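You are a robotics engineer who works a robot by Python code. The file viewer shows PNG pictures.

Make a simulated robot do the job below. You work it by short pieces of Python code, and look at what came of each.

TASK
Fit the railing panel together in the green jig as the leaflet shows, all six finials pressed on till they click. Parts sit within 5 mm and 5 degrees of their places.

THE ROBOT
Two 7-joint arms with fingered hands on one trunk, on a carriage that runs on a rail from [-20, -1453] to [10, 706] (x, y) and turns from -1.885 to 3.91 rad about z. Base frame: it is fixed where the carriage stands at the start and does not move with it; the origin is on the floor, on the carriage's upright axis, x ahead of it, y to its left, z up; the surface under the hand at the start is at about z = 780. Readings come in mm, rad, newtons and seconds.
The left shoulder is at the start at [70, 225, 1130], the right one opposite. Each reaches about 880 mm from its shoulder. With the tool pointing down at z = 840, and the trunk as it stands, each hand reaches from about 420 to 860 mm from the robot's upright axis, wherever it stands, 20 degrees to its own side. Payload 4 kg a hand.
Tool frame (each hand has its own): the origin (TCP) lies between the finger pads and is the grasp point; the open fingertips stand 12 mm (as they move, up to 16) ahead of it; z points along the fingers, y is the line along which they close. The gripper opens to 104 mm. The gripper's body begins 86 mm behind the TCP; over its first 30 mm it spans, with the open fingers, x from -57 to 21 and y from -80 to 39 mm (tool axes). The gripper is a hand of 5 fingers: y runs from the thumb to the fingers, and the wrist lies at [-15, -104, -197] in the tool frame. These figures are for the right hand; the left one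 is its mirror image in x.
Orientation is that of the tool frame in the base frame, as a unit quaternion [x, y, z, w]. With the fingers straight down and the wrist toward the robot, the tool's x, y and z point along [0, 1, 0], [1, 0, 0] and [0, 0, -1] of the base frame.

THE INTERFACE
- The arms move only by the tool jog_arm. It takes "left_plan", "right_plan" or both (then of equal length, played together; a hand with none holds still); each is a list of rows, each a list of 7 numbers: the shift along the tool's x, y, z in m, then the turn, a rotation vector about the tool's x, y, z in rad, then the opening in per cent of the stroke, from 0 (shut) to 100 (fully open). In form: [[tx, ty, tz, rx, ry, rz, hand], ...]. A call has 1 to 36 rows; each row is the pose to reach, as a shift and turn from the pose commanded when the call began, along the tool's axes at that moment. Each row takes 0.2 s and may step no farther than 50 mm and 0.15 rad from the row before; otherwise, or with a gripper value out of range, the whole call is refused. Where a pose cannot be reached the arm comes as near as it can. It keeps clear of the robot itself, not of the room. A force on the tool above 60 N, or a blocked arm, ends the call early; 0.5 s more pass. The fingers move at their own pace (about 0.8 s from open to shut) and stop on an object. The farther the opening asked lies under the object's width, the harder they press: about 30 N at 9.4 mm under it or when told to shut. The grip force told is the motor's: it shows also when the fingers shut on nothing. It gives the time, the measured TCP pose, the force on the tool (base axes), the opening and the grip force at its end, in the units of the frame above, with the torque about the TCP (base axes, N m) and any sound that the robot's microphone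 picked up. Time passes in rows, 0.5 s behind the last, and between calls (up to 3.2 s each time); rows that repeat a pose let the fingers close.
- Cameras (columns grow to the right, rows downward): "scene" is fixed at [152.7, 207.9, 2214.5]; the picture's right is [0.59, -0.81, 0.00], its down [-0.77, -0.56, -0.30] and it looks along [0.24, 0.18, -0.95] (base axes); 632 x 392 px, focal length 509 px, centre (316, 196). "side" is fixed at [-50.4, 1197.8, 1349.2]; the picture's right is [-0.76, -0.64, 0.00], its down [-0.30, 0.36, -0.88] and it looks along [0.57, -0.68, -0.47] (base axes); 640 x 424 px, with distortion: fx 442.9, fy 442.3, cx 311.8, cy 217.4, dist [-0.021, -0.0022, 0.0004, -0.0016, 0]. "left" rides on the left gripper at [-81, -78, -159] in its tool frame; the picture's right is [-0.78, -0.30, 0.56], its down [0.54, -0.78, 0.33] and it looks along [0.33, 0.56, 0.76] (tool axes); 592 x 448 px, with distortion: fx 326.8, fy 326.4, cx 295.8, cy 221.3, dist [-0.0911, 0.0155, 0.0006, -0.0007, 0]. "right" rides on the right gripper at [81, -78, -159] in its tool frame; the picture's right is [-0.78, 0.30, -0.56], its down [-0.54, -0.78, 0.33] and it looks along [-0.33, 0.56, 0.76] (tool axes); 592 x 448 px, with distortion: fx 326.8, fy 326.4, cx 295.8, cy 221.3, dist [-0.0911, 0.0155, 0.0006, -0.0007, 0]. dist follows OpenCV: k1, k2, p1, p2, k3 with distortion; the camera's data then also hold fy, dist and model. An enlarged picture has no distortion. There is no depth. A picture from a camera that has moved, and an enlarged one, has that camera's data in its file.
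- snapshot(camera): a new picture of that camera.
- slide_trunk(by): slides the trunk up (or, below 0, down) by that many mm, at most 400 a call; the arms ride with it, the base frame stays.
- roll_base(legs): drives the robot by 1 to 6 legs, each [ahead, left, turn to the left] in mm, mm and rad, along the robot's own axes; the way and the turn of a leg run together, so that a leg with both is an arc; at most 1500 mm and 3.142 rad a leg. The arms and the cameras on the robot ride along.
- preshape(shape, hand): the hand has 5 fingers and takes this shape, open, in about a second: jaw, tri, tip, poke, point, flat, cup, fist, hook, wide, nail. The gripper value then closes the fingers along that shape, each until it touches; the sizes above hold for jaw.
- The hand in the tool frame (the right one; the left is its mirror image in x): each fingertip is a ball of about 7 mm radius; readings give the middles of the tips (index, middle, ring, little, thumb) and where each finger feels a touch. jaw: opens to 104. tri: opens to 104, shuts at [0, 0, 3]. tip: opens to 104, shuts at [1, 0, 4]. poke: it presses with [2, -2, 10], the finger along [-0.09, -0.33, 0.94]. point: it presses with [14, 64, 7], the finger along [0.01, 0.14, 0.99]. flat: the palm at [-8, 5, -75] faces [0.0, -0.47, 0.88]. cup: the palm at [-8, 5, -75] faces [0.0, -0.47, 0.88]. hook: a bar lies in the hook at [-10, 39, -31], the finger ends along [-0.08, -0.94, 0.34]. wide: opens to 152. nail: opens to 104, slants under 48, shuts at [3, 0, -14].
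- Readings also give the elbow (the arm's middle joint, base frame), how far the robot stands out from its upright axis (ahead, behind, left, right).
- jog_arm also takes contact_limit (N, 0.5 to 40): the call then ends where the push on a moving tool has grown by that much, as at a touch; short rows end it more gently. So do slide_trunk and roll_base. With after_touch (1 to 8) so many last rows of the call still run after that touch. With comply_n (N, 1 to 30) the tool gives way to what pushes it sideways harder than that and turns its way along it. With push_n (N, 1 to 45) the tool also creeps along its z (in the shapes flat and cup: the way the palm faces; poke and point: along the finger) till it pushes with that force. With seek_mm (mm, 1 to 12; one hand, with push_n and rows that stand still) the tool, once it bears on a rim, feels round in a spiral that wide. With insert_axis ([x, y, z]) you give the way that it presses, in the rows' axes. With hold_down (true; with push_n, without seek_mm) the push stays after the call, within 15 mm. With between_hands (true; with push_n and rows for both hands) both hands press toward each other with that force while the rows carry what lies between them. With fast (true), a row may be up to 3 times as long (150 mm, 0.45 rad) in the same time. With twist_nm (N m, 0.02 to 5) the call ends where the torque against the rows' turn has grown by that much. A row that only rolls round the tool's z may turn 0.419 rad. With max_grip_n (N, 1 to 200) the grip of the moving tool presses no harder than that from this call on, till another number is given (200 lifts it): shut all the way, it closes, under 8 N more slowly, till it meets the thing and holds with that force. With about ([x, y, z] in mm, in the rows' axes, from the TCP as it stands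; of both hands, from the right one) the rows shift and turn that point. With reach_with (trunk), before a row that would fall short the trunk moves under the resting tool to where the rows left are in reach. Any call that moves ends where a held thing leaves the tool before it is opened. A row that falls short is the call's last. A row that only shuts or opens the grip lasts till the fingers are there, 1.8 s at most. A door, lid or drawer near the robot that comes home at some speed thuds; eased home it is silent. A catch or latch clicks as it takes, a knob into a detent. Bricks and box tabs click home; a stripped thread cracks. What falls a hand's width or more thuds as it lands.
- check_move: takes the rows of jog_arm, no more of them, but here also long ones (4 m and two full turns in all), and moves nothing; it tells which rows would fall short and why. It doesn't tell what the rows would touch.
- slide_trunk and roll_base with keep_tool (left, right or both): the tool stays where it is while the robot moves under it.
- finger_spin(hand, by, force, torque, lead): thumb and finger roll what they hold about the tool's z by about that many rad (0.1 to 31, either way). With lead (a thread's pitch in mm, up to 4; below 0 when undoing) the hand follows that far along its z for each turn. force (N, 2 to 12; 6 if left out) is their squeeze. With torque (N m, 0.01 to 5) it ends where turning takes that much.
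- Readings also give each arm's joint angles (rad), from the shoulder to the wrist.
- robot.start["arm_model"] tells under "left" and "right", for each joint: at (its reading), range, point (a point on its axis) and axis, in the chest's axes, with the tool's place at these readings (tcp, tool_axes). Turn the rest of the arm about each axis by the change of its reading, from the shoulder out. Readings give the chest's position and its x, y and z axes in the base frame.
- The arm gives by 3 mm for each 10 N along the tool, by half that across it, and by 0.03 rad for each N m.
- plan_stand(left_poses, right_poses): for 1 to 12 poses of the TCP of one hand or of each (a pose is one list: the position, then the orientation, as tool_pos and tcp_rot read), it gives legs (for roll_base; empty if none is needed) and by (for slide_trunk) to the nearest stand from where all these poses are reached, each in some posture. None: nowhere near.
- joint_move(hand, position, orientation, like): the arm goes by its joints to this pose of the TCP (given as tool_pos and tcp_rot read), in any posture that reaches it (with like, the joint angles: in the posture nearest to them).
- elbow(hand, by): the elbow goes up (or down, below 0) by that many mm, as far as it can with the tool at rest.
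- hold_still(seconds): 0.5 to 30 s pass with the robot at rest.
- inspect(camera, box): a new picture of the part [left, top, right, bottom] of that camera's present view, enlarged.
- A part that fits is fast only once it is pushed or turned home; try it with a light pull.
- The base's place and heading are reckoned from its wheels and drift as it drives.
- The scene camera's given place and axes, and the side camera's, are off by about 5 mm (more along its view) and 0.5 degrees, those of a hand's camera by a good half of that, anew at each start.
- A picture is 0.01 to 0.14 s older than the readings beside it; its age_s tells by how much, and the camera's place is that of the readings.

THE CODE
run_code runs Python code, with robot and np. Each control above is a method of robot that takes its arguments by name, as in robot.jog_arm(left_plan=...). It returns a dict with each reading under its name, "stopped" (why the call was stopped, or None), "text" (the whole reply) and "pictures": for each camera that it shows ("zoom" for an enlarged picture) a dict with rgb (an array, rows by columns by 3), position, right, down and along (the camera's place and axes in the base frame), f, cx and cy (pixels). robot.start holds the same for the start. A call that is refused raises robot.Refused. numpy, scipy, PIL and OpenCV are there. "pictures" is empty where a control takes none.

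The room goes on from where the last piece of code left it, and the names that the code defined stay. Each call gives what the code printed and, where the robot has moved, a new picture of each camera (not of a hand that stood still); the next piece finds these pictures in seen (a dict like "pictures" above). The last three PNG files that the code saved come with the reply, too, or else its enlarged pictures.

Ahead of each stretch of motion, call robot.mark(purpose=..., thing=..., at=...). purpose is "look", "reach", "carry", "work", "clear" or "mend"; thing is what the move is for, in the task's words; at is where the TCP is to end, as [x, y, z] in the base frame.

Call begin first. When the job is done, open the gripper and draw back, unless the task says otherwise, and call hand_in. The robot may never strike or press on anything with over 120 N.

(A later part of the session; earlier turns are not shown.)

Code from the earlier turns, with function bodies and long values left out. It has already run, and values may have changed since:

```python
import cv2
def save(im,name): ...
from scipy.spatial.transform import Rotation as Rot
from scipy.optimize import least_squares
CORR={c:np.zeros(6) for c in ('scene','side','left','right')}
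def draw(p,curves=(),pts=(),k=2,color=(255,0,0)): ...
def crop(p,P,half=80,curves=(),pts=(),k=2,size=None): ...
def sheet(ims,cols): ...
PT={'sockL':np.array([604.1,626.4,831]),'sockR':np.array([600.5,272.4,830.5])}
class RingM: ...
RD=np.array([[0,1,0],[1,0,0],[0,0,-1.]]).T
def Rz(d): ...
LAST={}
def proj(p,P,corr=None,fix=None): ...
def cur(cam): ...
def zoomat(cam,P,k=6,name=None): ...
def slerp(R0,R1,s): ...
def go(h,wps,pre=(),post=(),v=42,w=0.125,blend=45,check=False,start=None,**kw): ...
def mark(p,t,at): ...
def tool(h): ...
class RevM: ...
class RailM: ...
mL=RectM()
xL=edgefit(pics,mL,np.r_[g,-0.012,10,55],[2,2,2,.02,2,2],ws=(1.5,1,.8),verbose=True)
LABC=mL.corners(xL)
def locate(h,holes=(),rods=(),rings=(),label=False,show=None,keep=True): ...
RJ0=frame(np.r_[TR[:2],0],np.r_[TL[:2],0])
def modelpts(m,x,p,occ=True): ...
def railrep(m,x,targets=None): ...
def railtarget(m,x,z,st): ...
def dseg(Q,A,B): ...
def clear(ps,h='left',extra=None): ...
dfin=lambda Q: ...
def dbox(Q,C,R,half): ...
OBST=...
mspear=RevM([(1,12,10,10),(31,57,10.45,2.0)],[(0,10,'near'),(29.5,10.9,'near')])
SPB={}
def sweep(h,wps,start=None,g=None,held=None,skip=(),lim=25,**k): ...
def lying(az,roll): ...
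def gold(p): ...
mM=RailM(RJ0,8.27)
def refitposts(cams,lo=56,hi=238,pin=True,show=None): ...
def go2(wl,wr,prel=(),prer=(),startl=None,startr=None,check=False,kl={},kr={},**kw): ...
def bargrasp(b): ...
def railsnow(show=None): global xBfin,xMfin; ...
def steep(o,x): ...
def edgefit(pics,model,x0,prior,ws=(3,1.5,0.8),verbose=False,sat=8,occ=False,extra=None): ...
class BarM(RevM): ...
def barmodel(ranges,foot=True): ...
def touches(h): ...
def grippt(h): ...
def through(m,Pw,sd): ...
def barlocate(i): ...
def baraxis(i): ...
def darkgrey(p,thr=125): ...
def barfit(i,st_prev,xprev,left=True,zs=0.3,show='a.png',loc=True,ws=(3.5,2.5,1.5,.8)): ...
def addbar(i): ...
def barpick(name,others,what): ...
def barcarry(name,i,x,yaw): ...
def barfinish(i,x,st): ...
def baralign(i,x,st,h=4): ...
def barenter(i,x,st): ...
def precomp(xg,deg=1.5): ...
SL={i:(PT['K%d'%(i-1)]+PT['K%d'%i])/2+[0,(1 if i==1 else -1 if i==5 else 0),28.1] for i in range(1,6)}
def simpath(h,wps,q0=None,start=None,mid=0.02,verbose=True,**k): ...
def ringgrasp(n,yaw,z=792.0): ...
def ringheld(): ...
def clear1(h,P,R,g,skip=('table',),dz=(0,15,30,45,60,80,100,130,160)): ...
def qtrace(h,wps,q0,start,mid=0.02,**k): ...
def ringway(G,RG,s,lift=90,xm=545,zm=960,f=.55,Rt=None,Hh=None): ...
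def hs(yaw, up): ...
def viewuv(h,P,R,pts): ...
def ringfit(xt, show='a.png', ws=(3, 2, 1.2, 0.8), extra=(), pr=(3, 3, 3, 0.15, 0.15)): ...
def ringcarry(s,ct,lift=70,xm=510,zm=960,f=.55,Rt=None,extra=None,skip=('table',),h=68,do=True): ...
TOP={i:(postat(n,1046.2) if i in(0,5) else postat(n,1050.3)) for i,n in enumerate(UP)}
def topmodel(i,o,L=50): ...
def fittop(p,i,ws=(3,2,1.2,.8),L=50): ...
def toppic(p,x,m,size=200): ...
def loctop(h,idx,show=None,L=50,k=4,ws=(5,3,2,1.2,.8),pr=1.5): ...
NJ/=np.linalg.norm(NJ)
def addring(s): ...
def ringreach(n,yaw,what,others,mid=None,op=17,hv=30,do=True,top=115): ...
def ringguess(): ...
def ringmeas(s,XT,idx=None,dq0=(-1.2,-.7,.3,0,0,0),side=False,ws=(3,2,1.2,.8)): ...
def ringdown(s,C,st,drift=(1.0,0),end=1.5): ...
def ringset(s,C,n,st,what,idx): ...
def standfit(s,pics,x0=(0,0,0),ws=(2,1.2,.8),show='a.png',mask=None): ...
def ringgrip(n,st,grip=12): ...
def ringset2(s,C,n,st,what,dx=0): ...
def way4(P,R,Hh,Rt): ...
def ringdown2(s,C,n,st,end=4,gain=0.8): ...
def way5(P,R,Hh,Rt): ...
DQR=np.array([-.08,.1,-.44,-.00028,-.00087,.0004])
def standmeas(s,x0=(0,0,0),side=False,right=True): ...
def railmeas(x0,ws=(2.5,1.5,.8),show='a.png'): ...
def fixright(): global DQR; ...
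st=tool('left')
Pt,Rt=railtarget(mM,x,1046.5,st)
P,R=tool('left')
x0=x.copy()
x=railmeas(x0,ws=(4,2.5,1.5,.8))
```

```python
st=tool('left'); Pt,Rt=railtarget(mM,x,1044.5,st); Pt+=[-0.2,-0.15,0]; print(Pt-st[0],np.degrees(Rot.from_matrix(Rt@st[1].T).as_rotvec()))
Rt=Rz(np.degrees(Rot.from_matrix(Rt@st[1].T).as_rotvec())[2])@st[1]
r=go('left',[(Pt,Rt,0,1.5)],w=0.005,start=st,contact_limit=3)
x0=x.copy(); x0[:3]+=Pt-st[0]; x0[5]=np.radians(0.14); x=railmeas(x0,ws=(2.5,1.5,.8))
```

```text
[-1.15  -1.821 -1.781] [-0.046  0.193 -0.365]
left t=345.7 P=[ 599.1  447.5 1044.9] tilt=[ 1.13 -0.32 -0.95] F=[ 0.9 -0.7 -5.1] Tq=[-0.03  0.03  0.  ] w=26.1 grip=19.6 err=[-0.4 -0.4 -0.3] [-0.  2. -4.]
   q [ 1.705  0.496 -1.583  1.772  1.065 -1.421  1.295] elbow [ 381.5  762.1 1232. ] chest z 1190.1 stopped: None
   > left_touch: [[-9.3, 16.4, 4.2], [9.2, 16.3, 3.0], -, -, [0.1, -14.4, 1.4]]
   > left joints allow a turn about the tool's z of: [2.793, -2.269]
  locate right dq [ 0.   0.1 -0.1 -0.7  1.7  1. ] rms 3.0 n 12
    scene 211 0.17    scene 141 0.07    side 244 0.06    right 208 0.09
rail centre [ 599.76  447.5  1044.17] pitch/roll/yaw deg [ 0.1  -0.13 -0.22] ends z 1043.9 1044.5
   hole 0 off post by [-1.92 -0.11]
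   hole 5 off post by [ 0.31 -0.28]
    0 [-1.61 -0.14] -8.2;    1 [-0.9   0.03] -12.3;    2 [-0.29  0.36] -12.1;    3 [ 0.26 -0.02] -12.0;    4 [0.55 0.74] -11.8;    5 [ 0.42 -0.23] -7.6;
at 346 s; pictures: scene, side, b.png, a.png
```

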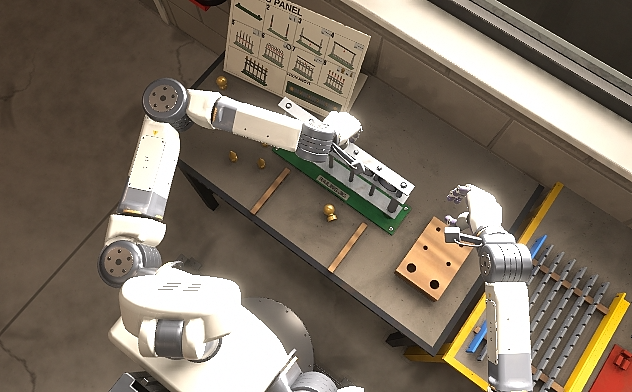

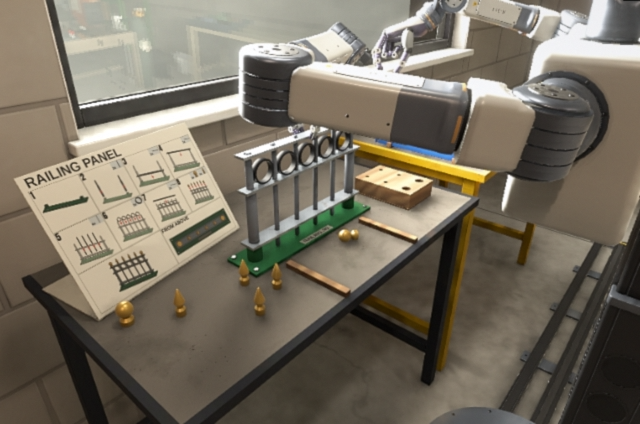

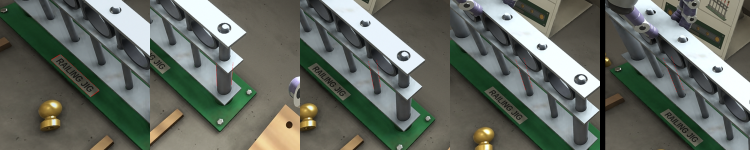

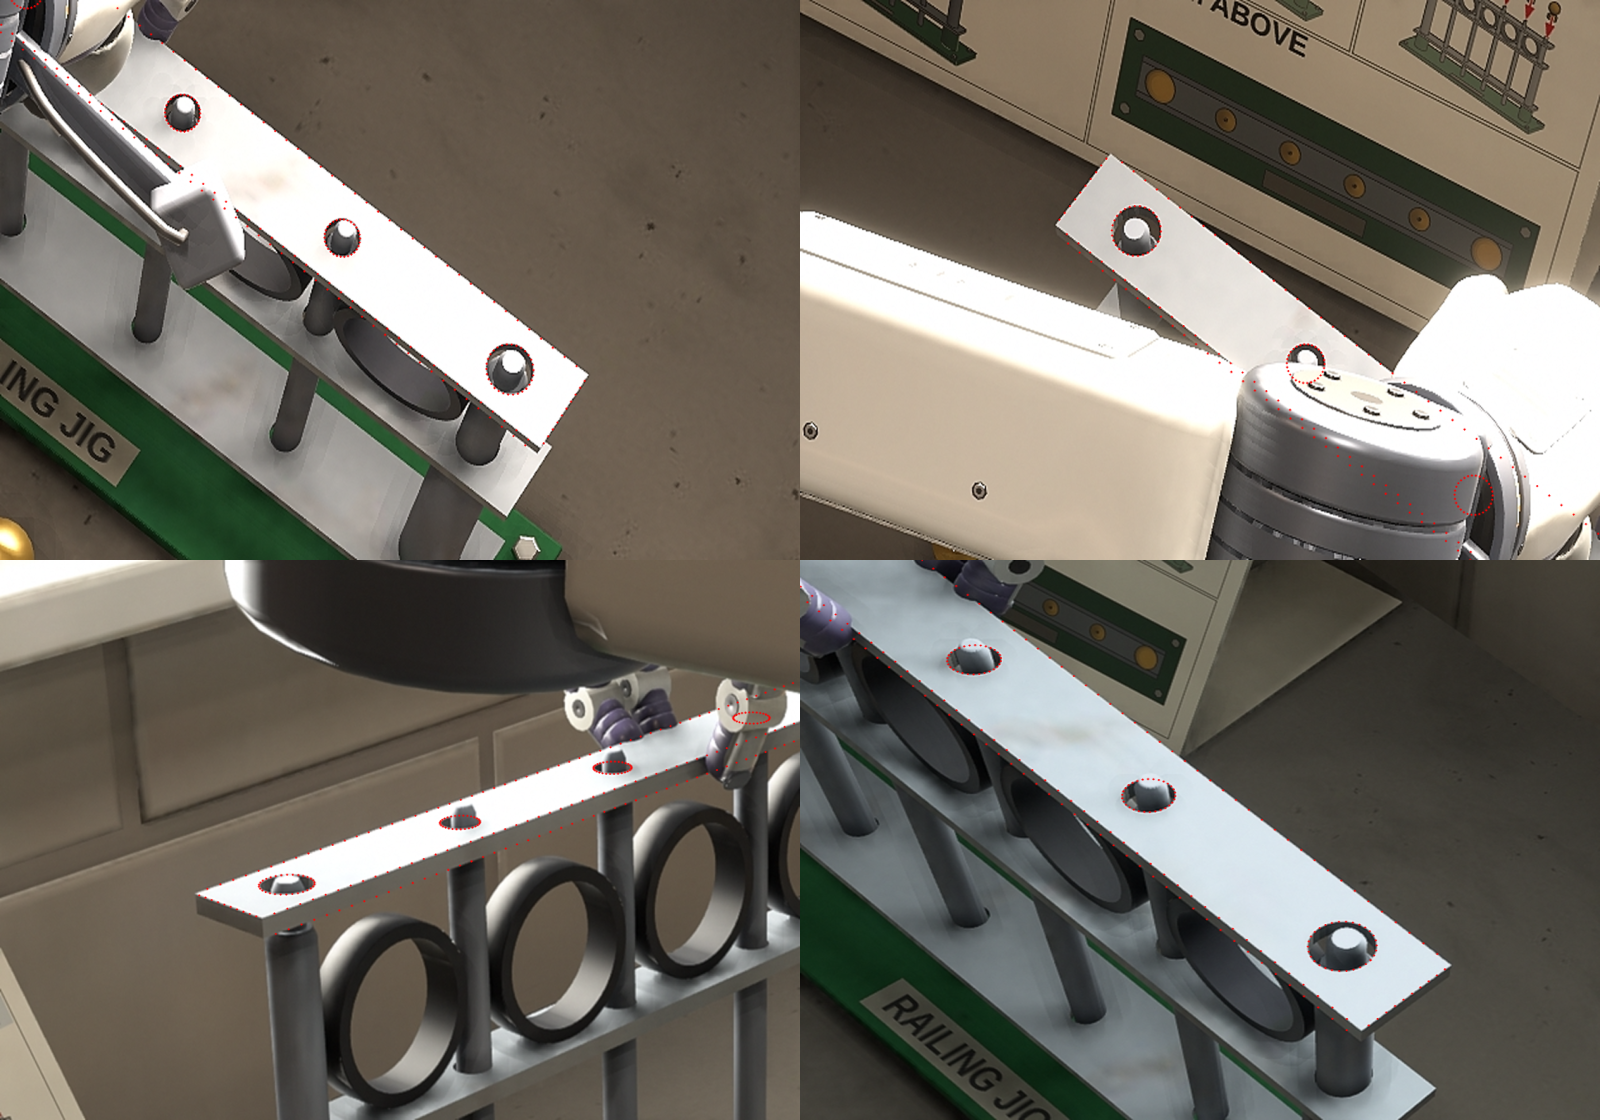

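```python
def pinfit(i,cams):
    rp=5.0 if i in(0,5) else 4.0; pp=[zoomat(c,TOP[i],k=6) for c in cams]
    m=RevM([],[(0,rp-1.35,'all')]); xx=edgefit(pp,m,np.r_[TOP[i],0,0],[1,1,.15,1e-4,1e-4],ws=(1.2,.9,.6),sat=4); return xx[:3],pp,m,xx
ims=[]
for i,cams in((0,['scene','right']),(1,['scene','right']),(2,['scene','right']),(3,['side','right']),(4,['side']),(5,['scene','side'])):
    Q,pp,m,xx=pinfit(i,cams); print(i,(Q-TOP[i]).round(2),'hole-pin',(mM.hole(x,i)-Q)[:2].round(2)); ims+=[crop(p,Q,int(11*p['f']/np.linalg.norm(Q-p['position'])),[modelpts(m,xx,p,False)],size=200) for p in pp]
save(sheet(ims,6),'a.png')
```

```text
0 [ 0.05  0.08 -0.05] hole-pin [-1.67 -0.23]
1 [-0.02 -0.23 -0.12] hole-pin [-0.87  0.24]
2 [ 0.22  0.25 -0.13] hole-pin [-0.49  0.14]
3 [-0.04 -0.28 -0.03] hole-pin [0.34 0.24]
4 [-0.04  0.33 -0.02] hole-pin [0.62 0.48]
5 [ 0.14  0.06 -0.02] hole-pin [ 0.25 -0.31]
at 346 s; pictures: a.png
```

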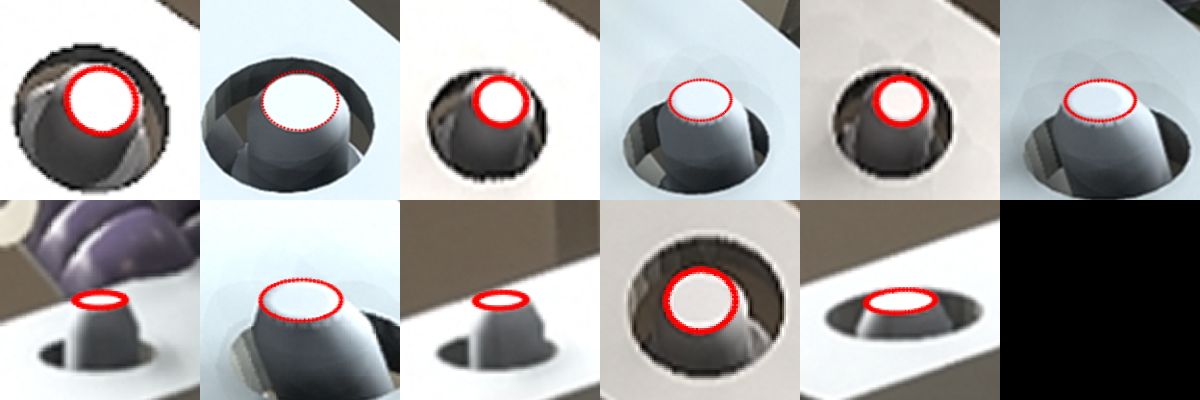

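```python
P,R=tool('left'); Rt=Rz(0.27)@R; Pt=P+[0.3,-0.1,0]; dz=x[2]-1028.0
r=go('left',[(Pt-[0,0,0.6],Rt,0,1),(Pt-[0,0,9],Rt,0,1.6),(Pt-[0,0,dz],Rt,0,1.8)],w=0.003,blend=0.3,start=(P,R),contact_limit=3)
P1,R1=tool('left'); x0=x.copy(); x0[:3]+=P1-P; x0[5]=np.radians(0.12); x=railmeas(x0,ws=(3,1.5,.8))
```

```text
left t=348.6 P=[ 599.7  446.7 1030.8] tilt=[ 1.05 -0.4  -0.95] F=[-0.1  0.  -2.6] Tq=[-0.01  0.    0.01] w=26.1 grip=19.8 err=[ 0.8 -0.7  1.9] [-4.  2. -5.]
   q [ 1.684  0.494 -1.607  1.777  1.035 -1.398  1.316] elbow [ 381.5  762.9 1226.3] chest z 1190.7 stopped: None
   > left_touch: [[-8.2, 16.1, 3.8], [8.3, 16.0, 2.3], -, -, [0.4, -13.9, 2.1]]
   > left joints allow a turn about the tool's z of: [2.793, -2.443]
  locate right dq [-0.5  0.2  0.1 -0.4  2.2  1. ] rms 3.27 n 12
    scene 204 0.33    scene 125 0.08    side 226 0.06    right 201 0.09
rail centre [ 599.63  446.86 1029.3 ] pitch/roll/yaw deg [-0.27 -0.33  0.1 ] ends z 1030.1 1028.5
   hole 0 off post by [-1.1  -0.78]
   hole 5 off post by [-0.8  -0.88]
    0 [-0.75 -0.74] -21.9;    1 [-0.47 -0.6 ] -26.5;    2 [-0.27 -0.32] -26.7;    3 [-0.12 -0.63] -27.1;    4 [-0.18 -0.02] -27.3;    5 [-0.58 -0.78] -23.7;
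at 349 s; pictures: scene, left, side, b.png, a.png
```

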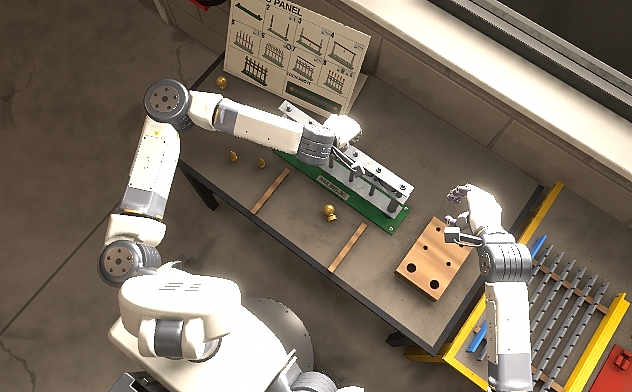

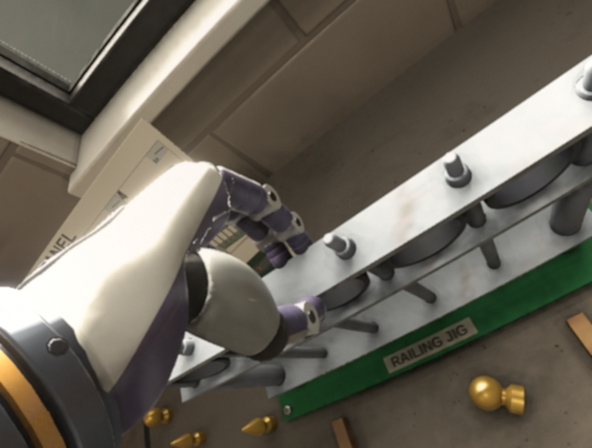

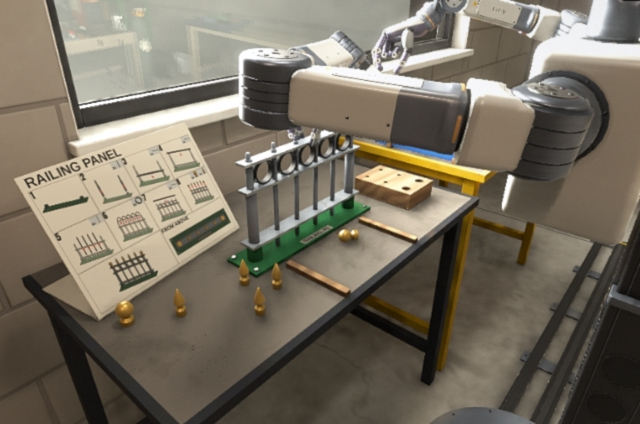

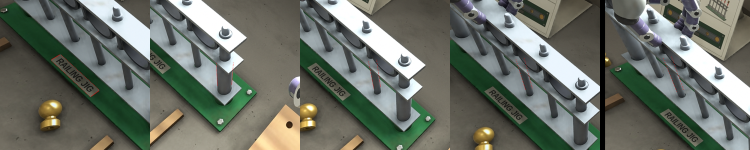

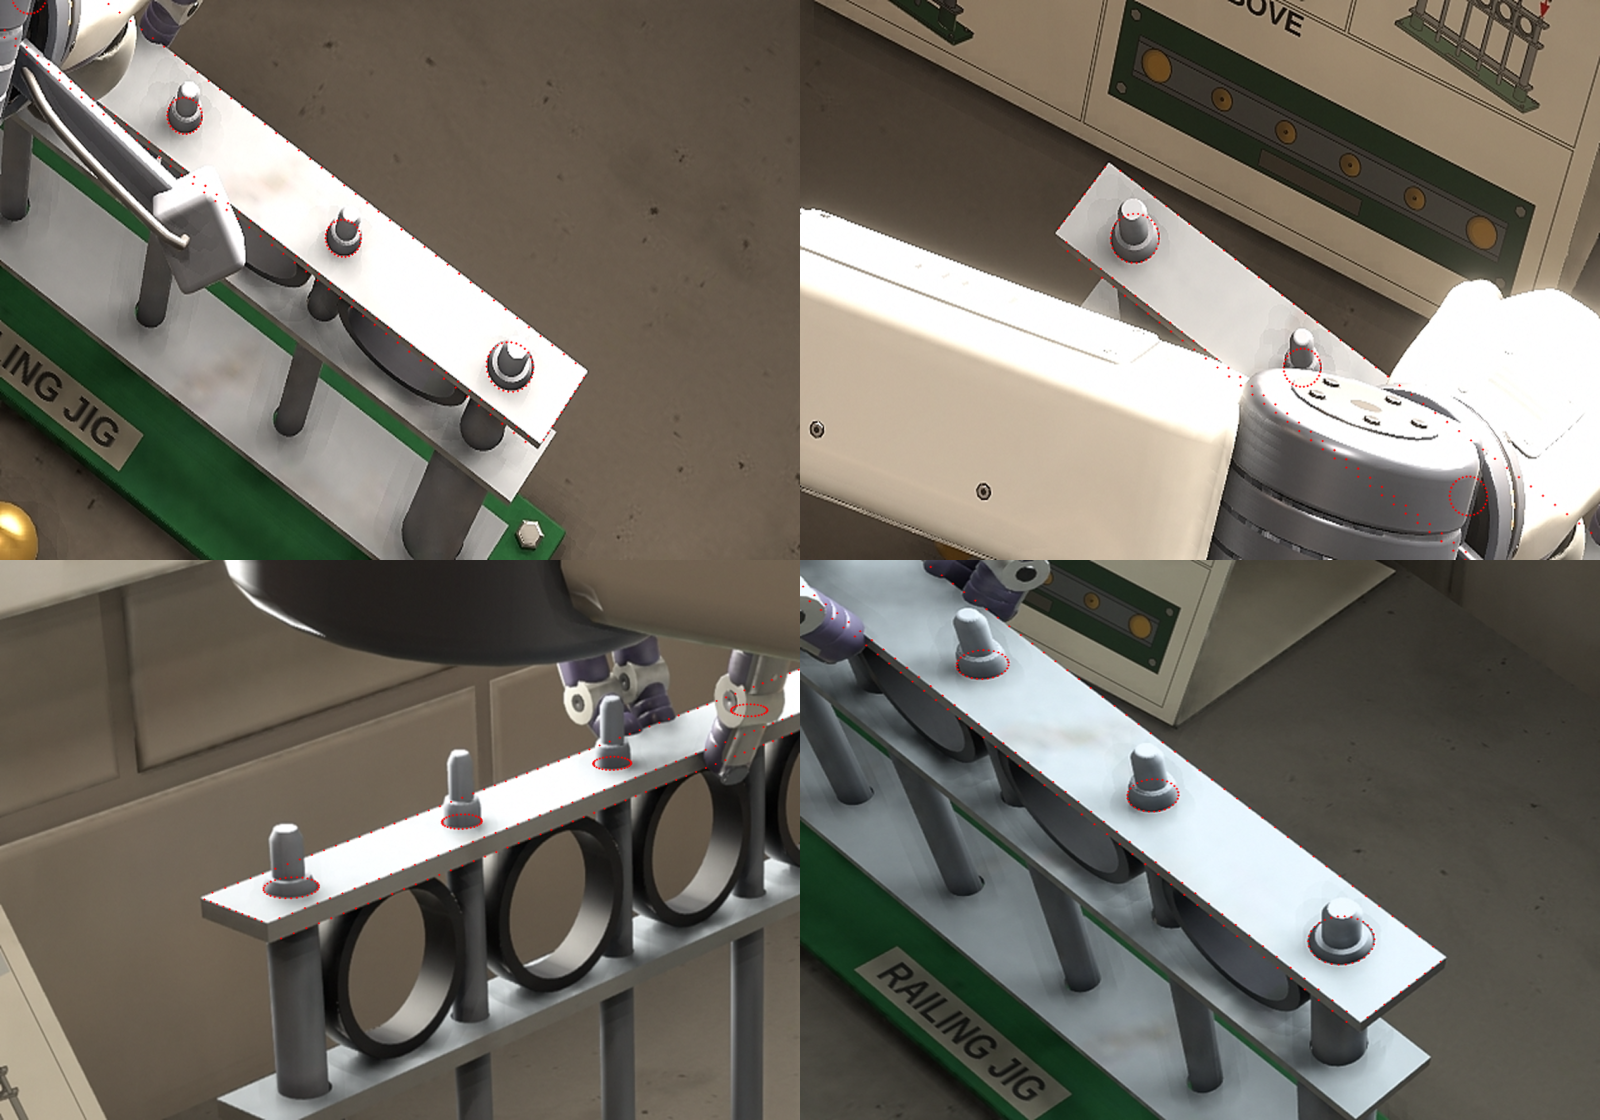

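```python
P,R=tool('left')
r=go('left',[(P-[0,0,1.6],R,0,0.8)],start=(P,R),contact_limit=4)
mark('clear','top rail',P+[0,0,70]); r=go('left',[],pre=[30,36])
x0=x.copy(); x0[2]=1028.6; x0[3:5]=0; x=railmeas(x0,ws=(2,1.2,.8))
```

```text
left t=349.6 P=[ 599.7  446.7 1030.6] tilt=[ 1.05 -0.4  -0.95] F=[ 0.8  0.8 -0.9] Tq=[0.02 0.01 0.03] w=26.1 grip=19.8 err=[ 0.2 -0.9  1.7] [-2.  2. -2.]
   q [ 1.684  0.494 -1.607  1.777  1.035 -1.398  1.316] elbow [ 382.9  760.7 1227.1] chest z 1190.7 stopped: None
   > left_touch: [[-9.4, 16.0, 3.4], [8.4, 15.4, 3.4], -, -, [-1.0, -14.2, 1.7]]
   > left joints allow a turn about the tool's z of: [2.793, -2.443]
left t=352.6 P=[ 599.6  446.7 1031. ] tilt=[ 1.05 -0.4  -0.95] F=[0.2 0.7 1.3] Tq=[-0.03  0.02  0.01] w=38.4 grip=0.1 err=[-0.1 -0.   0.4] [0. 0. 0.]
   q [ 1.684  0.496 -1.606  1.777  1.037 -1.398  1.314] elbow [ 382.9  760.7 1227.1] chest z 1190.7 stopped: None
   > left_mean force: [-0.15, 0.08, -0.56]
   > left joints allow a turn about the tool's z of: [2.793, -2.443]
  locate right dq [-0.4  0.5 -0.  -0.8  3.3  0.4] rms 3.4 n 12
    scene 198 0.3    scene 124 0.1    side 225 0.06    right 208 0.12
rail centre [ 599.87  447.28 1029.26] pitch/roll/yaw deg [-0.27 -0.31  0.09] ends z 1030.1 1028.4
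   hole 0 off post by [-0.89 -0.36]
   hole 5 off post by [-0.53 -0.46]
    0 [-0.54 -0.32] -22.0;    1 [-0.25 -0.18] -26.5;    2 [-0.04  0.1 ] -26.8;    3 [ 0.12 -0.21] -27.1;    4 [0.08 0.4 ] -27.4;    5 [-0.31 -0.36] -23.7;
at 353 s; pictures: scene, left, side, b.png, a.png
```

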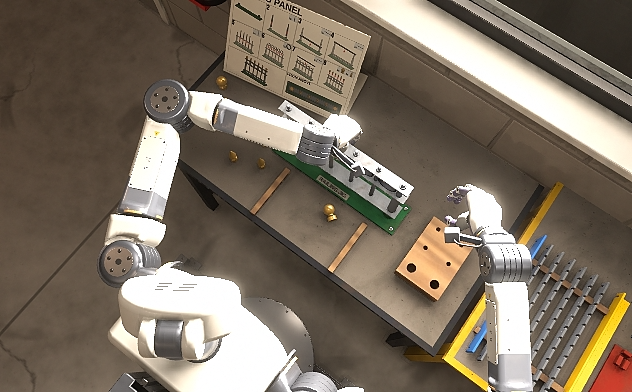

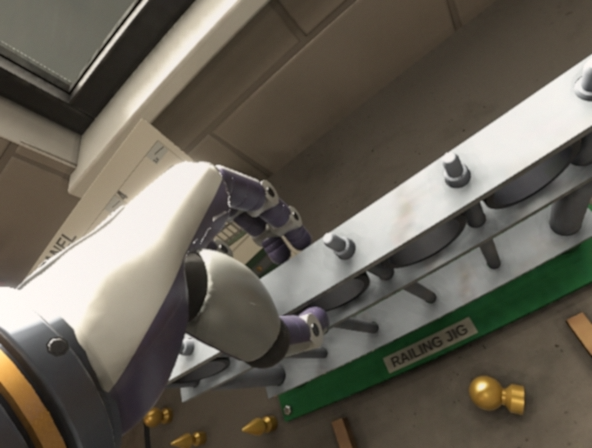

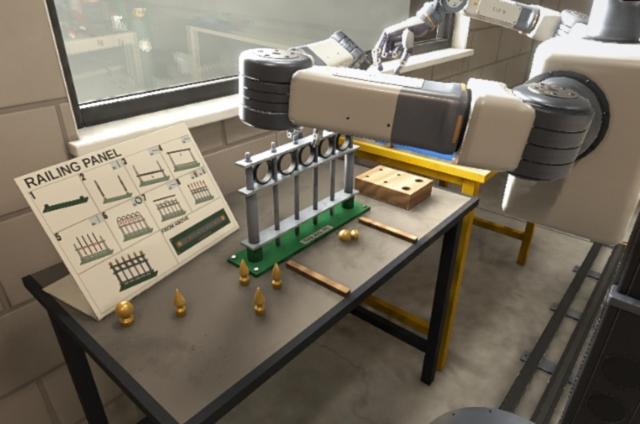

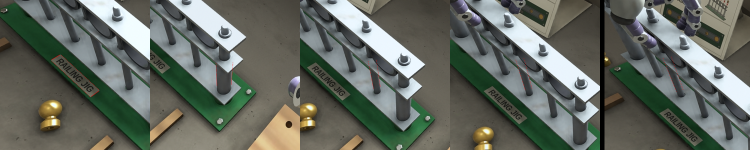

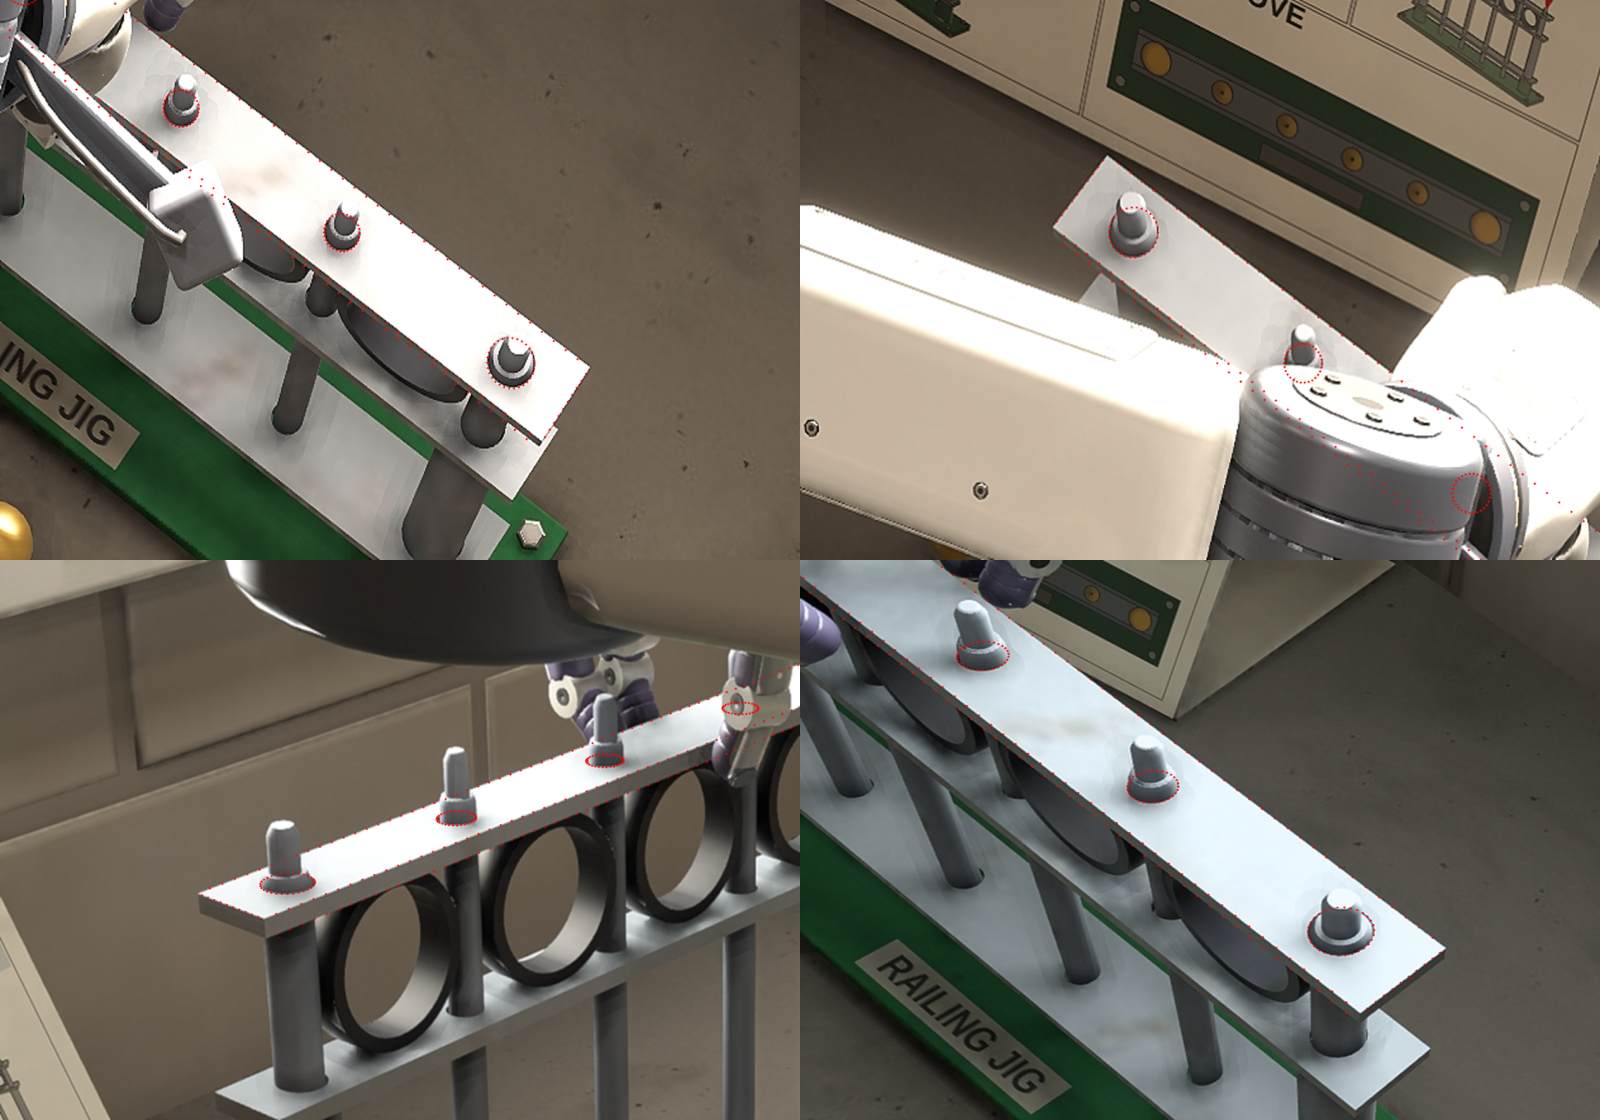

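```python
print(mspear.segs,mspear.rims,SPB)
OBST['railT']=(lambda C,Rr:lambda Q:np.linalg.norm(np.maximum(np.abs((Q-C)@Rr)-[200,15,3],0),axis=1))(np.r_[x[:2],1026],mM.R(x))
for n in ['s1','s2','s3','s4']:
    for yaw in (-30,-15,0,15):
        R=Rz(yaw)@RD; G=np.r_[SPB[n][:2],803]-R@[-.6,1.6,0]; print(n,yaw,clear1('left',G,R,37,skip=('table',n)))
for yaw in (-45,-30,-15,0,15,30):
    R=Rz(yaw)@RD; G=np.array([636.6,926.3,813.])-R@[0,1,0]; print('b1',yaw,clear1('left',G,R,46,skip=('table','b1')))
ims=[crop(z,SPB[n]+[0,0,30],int(36*z['f']/np.linalg.norm(SPB[n]-z['position'])),size=440) for n in ['s2','s4'] for z in [zoomat('side',SPB[n]+[0,0,30],k=6)]]
z=zoomat('side',[636.6,926.3,805],k=6); ims.append(crop(z,[636.6,926.3,805],int(36*z['f']/np.linalg.norm(np.array([636.6,926.3,805])-z['position'])),size=440))
save(sheet(ims,3),'a.png')
```

```text
[(1, 12, 10, 10), (31, 57, 10.45, 2.0)] [(0, 10, 'near'), (29.5, 10.9, 'near')] {'s1': array([578.849, 845.334, 780.644]), 's2': array([464.442, 742.746, 780.531]), 's3': array([559.155, 697.525, 780.736]), 's4': array([497.7, 661.2, 780.6])}
s1 -30 {}
s1 -15 {'b1': 45}
s1 0 {}
s1 15 {'b1': 45}
s2 -30 {'s4': 39}
s2 -15 {}
s2 0 {}
s2 15 {}
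s3 -30 {'postL': 25, 'railB': 13, 'plate': 6, 's2': 40, 's4': 43, 'railM': 13, 'railT': 16}
s3 -15 {'postL': 33, 'railB': 22, 'plate': 10, 's2': 40, 's4': 32, 'railM': 22, 'railT': 22}
s3 0 {'postL': 41, 'railB': 32, 'plate': 15, 's4': 21, 'railM': 28, 'railT': 28}
s3 15 {'railB': 40, 'plate': 22, 's4': 13, 'railM': 34, 'railT': 34}
s4 -30 {'railB': 36, 'plate': 25, 's2': 38, 's3': 19, 'railM': 42, 'railT': 44}
s4 -15 {'railB': 36, 'plate': 25, 's3': 22, 'railM': 42, 'railT': 44}
s4 0 {'railB': 36, 'plate': 26, 's2': 41, 's3': 19, 'railM': 42, 'railT': 44}
s4 15 {'railB': 37, 'plate': 25, 's2': 38, 's3': 16, 'railM': 43}
b1 -45 {'leaf': 29}
b1 -30 {'leaf': 26}
b1 -15 {'leaf': 24}
b1 0 {'leaf': 24}
b1 15 {'leaf': 23}
b1 30 {'leaf': 23, 's1': 44}
at 353 s; pictures: a.png
```

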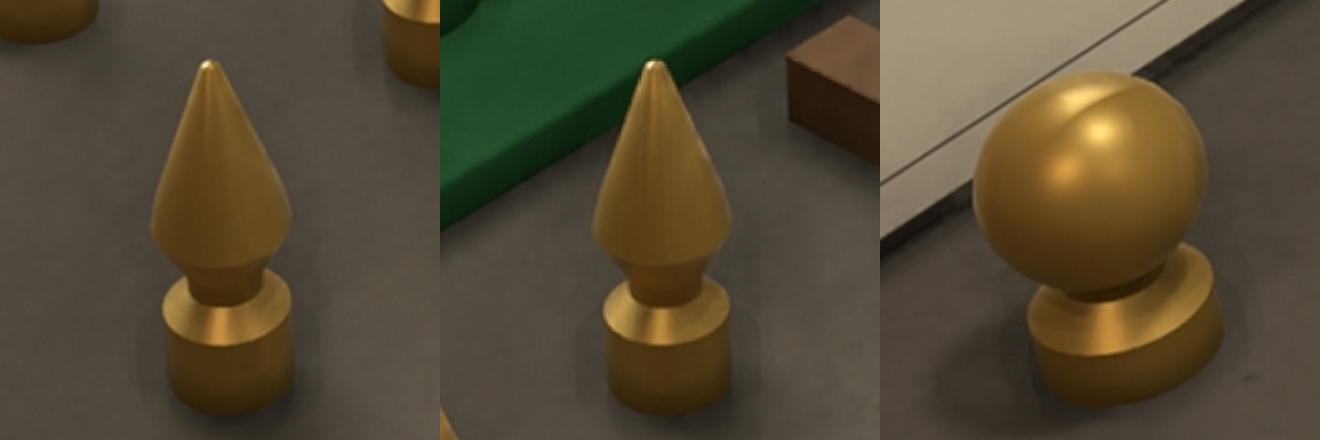

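```python
def fingrasp(n,yaw):
    R=Rz(yaw)@RD; return np.r_[SPB[n][:2],802.8]-R@[-.6,1.6,0],R
def finreach(n,yaw,what,rise=62,mids=None,op=36,hv=62,do=True,G=None):
    P0,R0=tool('left'); G,RG=fingrasp(n,yaw) if G is None else (G,Rz(yaw)@RD)
    wp=[(P0+[0,0,rise],R0,None,20)]+[(np.array(m_,float),slerp(R0,RG,.6),op,40) for m_ in mids]+[(G+[0,0,hv+60],RG,op,36),(G+[0,0,hv],RG,op,14)]
    sweep('left',wp,start=(P0,R0),lim=40,blend=40); t=qtrace('left',wp,LAST['left_joint angles'],(P0,R0),blend=40,mid=.005); print('min margin',t[:,7].min().round(2),'max step',np.abs(np.diff(t[:,:7],axis=0)).max().round(2),t[-1].round(2))
    c=go('left',wp,start=(P0,R0),blend=40,check=True)
    if 'every row' not in c['text'] or not do: return None
    mark('reach',what,G); go('left',wp,start=(P0,R0),blend=40); return tool('left')
st=finreach('s4',-10,'first spear finial',mids=[[505,560,1075]])
def spearfit(B,u=(0,0,1),cams=('left',),pr=(3,3,.3,.003,.003),ws=(3,2,1.2,.8),show='a.png',m=None,extra=None,ks=dict(left=4,right=6,side=6,scene=6),hm=28):
    m=m or mspear; u=np.array(u,float); pp=[zoomat(c,B+u*hm,k=ks[c]) for c in cams]; pp=[p for p in pp if p is not None]
    x=edgefit([gold(p) for p in pp],m,np.r_[B,u[0]/u[2],u[1]/u[2]],pr,ws=ws,verbose=True,extra=extra)
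    if show: save(sheet([crop(p,x[:3]+u*hm*.8,int(42*p['f']/np.linalg.norm(B-p['position'])),[modelpts(m,x,p,False)],size=480) for p in pp],len(pp)),show)
    return x
x=spearfit(SPB['s4']); P,R=st; print(x,'base in tool',R.T@(x[:3]-P))
```

```text
17 rows; clearances: {'pick3': (20.0, 0, [26, 0, -44, 9]), 'pick2': (23.0, 1, [-9, 26, 4, 8]), 'ring4': (38.3, 0, [9, 26, 4, 8]), 'ring3': (12.3, 0, [-9, 26, 4, 8]), 'ring2': (38.7, 0, [-9, 26, 4, 8]), 'railT': (2.8, 0, [-9, 26, 4, 8]), 's4': (22.1, 16, [-9, 26, 4, 8])}
min margin 0.28 max step 0.13 [   1.25    1.24   -1.64    2.13    0.72   -0.9     1.02    0.38  197.28  931.2  1148.84  396.01  694.97 1062.  ]
17 rows: every row is in reach
left fingertips at the last pose, as now bent (base frame): [[519.0, 648.0, 857.0], [523.0, 666.0, 857.0], [493.0, 687.0, 918.0], [494.0, 699.0, 924.0], [470.0, 666.0, 860.0]]
left t=356.5 P=[495.6 660.5 860.1] tilt=[ 0.16  0.16 -9.95] F=[-0.5  0.1 -0.1] Tq=[0.02 0.01 0.01] w=38.6 grip=0.1 err=[-0.6 -1.5 -4.7] [3. 3. 1.]
   q [ 1.323  1.227 -1.747  2.128  0.691 -0.874  1.066] elbow [ 204.1  931.2 1158.2] chest z 1193.8 stopped: None
   > left joints allow a turn about the tool's z of: [3.665, -2.094]
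    left 146 0.19
[497.505 661.63  780.753   0.003  -0.   ] base in tool [ 1.048  2.32  80.016]
at 357 s; pictures: scene, left, side, a.png
```

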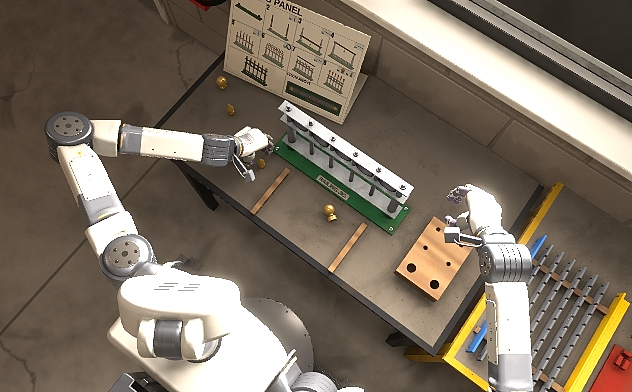

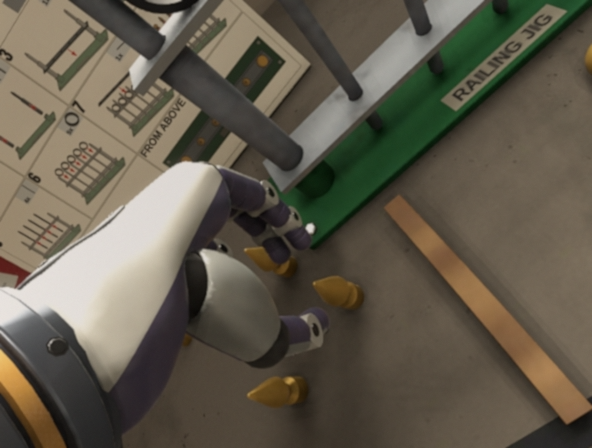

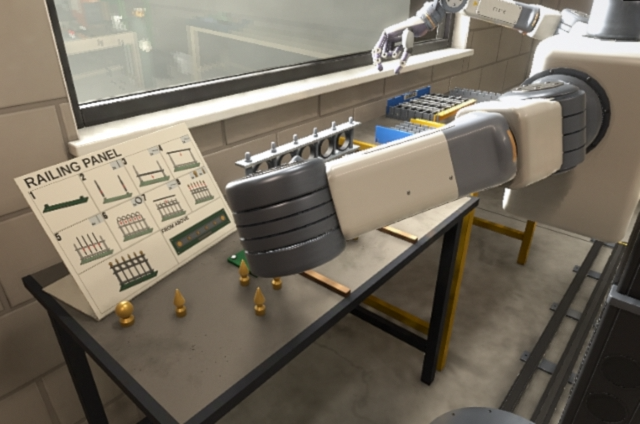

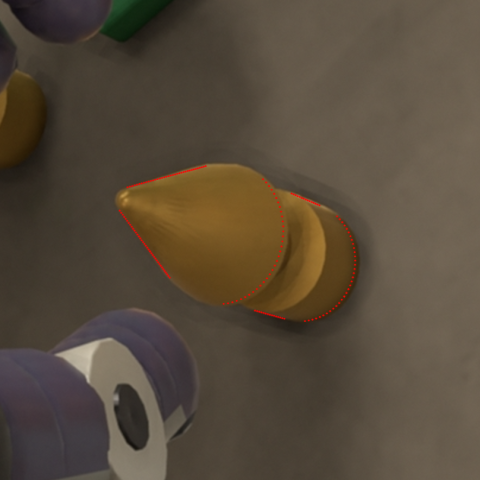

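```python
XS=x.copy(); STS=st
def fixright(idx=(0,1,2,3)):
    global DQR
    p=cur('right'); key=(tuple(p['position']),tuple(p['along']))
    if getattr(fixright,'key',None)!=key:
        locate('right',[],[],label=True); obs=[]; z=zoomat('right',xL[:3],k=2.5); xl=edgefit([z],mL,xL,[3,3,1,.02,.1,.1],ws=(1.5,.8))
        obs+=[(z,a,proj(z,b)) for a,b in zip(LABC,mL.corners(xl))]
        for i in idx:
            if i in DONE: continue
            z=zoomat('right',TOP[i]-[0,0,6],k=6)
            if z is None: continue
            xx,m=fittop(z,i,ws=(2,1.2,.8),L=12); obs.append((z,TOP[i],proj(z,xx[:3])))
        res=lambda d,pr=True:np.concatenate([(proj(z,P,CORR['right']+d)-uv)*np.linalg.norm(P-z['position'])/z['f']/0.15 for z,P,uv in obs]+([d/[.8,.8,.8,.0015,.0015,.0015]] if pr else []))
        f=least_squares(res,np.zeros(6),x_scale=[1,1,1,.002,.002,.002],loss='soft_l1',f_scale=2); DQR=f.x; fixright.key=key; print('  fixright',np.r_[DQR[:3],DQR[3:]*1000].round(1),'rms',np.sqrt(np.mean(res(f.x,False)**2)).round(2),len(obs))
    p['dq'][:]=DQR
DONE=set()
C=np.array([600,447.5,1028.8]); e=RJ0[:,0]
pp=[zoomat('scene',C-e*110,k=5),zoomat('scene',C+e*110,k=5),zoomat('side',C+e*120,k=6),zoomat('side',C-e*110,k=6)]
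mT=RailM(mM.R0,mM.rend,holes=[])
xr=edgefit(pp,mT,np.r_[C,0,0,.002,15,6],[2,2,2,.02,.02,.02,.05,.05],ws=(2,1.2,.8),verbose=True); railrep(mT,xr)
for i,cams in((i,['scene','side']) for i in range(6)):
    Q,_,_,_=pinfit(i,cams); print(i,(Q-TOP[i]).round(2)); TOP[i]=np.r_[Q[:2],TOP[i][2]]
fixright()
for s in range(1,6): standfit(s,[zoomat('scene',SL[s],k=6),zoomat('right',SL[s],k=5)],show='b.png' if s==4 else None,x0=(-2,0,-3) if s==4 else (0,0,0))
save(sheet([cv2.resize(draw(p,[modelpts(mT,xr,p,False)]),(800,540),interpolation=cv2.INTER_AREA) for p in pp],2),'a.png')
```

```text
scene 160 0.05    scene 161 0.05    side 148 0.05    side 166 0.06
rail centre [ 600.08  447.21 1029.27] pitch/roll/yaw deg [-0.25 -0.42  0.16] ends z 1030.1 1028.5
   hole 0 off post by [-0.44 -0.43]
   hole 5 off post by [-0.56 -0.53]
0 [ 0.28 -0.01  0.13]
1 [ 0.12 -0.24 -0.01]
2 [ 0.41 -0.02  0.07]
3 [-0.13 -0.47 -0.04]
4 [-0.14 -0.01  0.05]
5 [ 0.14 -0.22  0.  ]
  locate right dq [ 0.6  0.2  0.1 -0.4  1.8 -0.2] rms 0.17 n 4
  fixright [ 0.2 -0.8 -0.  -1.6  2.5 -1.2] rms 0.61 8
    scene 63 0.1    right 0 None
ring 1 dx,dy,yaw,dz [ 0.63 -0.29  0.41 -0.  ]
    scene 72 0.11    right 71 0.07
ring 2 dx,dy,yaw,dz [-0.09 -0.12 -0.14  0.35]
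    scene 63 0.09    right 61 0.06
ring 3 dx,dy,yaw,dz [ 0.57 -0.73 -0.13  0.19]
    scene 75 0.11    right 64 0.06
ring 4 dx,dy,yaw,dz [-2.19 -0.67 -3.11  0.21]
    scene 69 0.11    right 59 0.09
ring 5 dx,dy,yaw,dz [ 0.28 -0.72  0.92  0.13]
at 357 s; pictures: b.png, a.png
```

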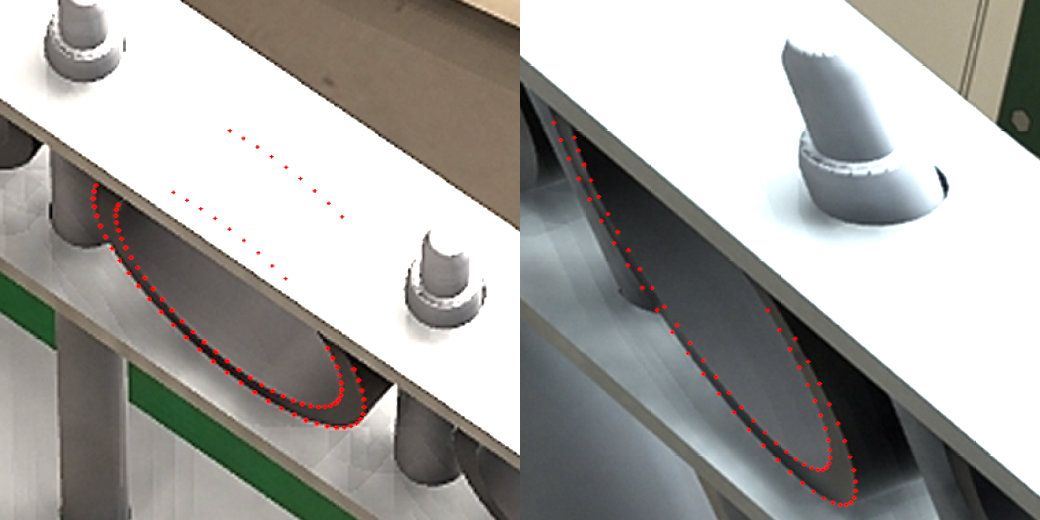

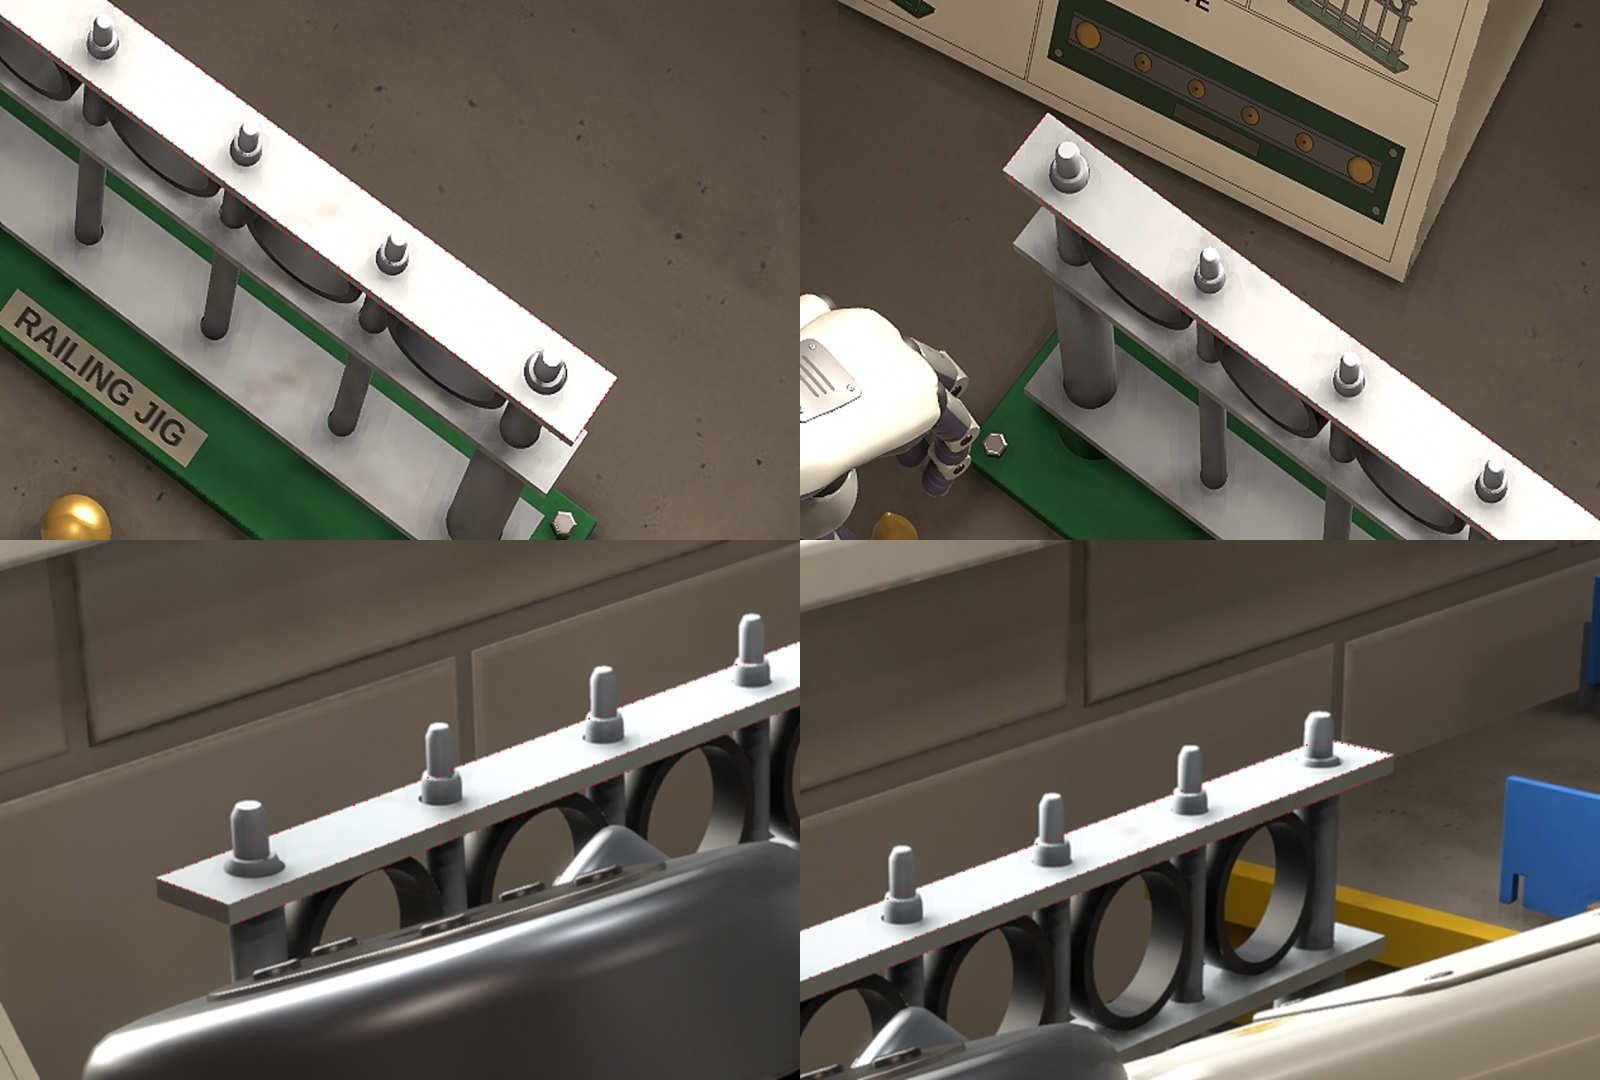

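```python
pp=[zoomat('side',SL[1],k=6),zoomat('scene',SL[1],k=6)]
m=RingM(NJ); xx=edgefit(pp,m,np.r_[SL[1],0,0,28.1,23.42,6.9],[2,2,2,.05,.05,.01,.01,.01],ws=(2,1.2,.8),sat=3,verbose=True); print(xx[:3]-SL[1],m.axis(xx))
z=pp[0]; save(crop(z,SL[1],int(50*z['f']/np.linalg.norm(SL[1]-z['position'])),[modelpts(m,xx,z,False)],size=900),'a.png')
```

```text
side 135 0.1    scene 88 0.11
[ 0.368 -0.336  0.524] [ 1.    -0.007  0.004]
at 357 s; pictures: a.png
```

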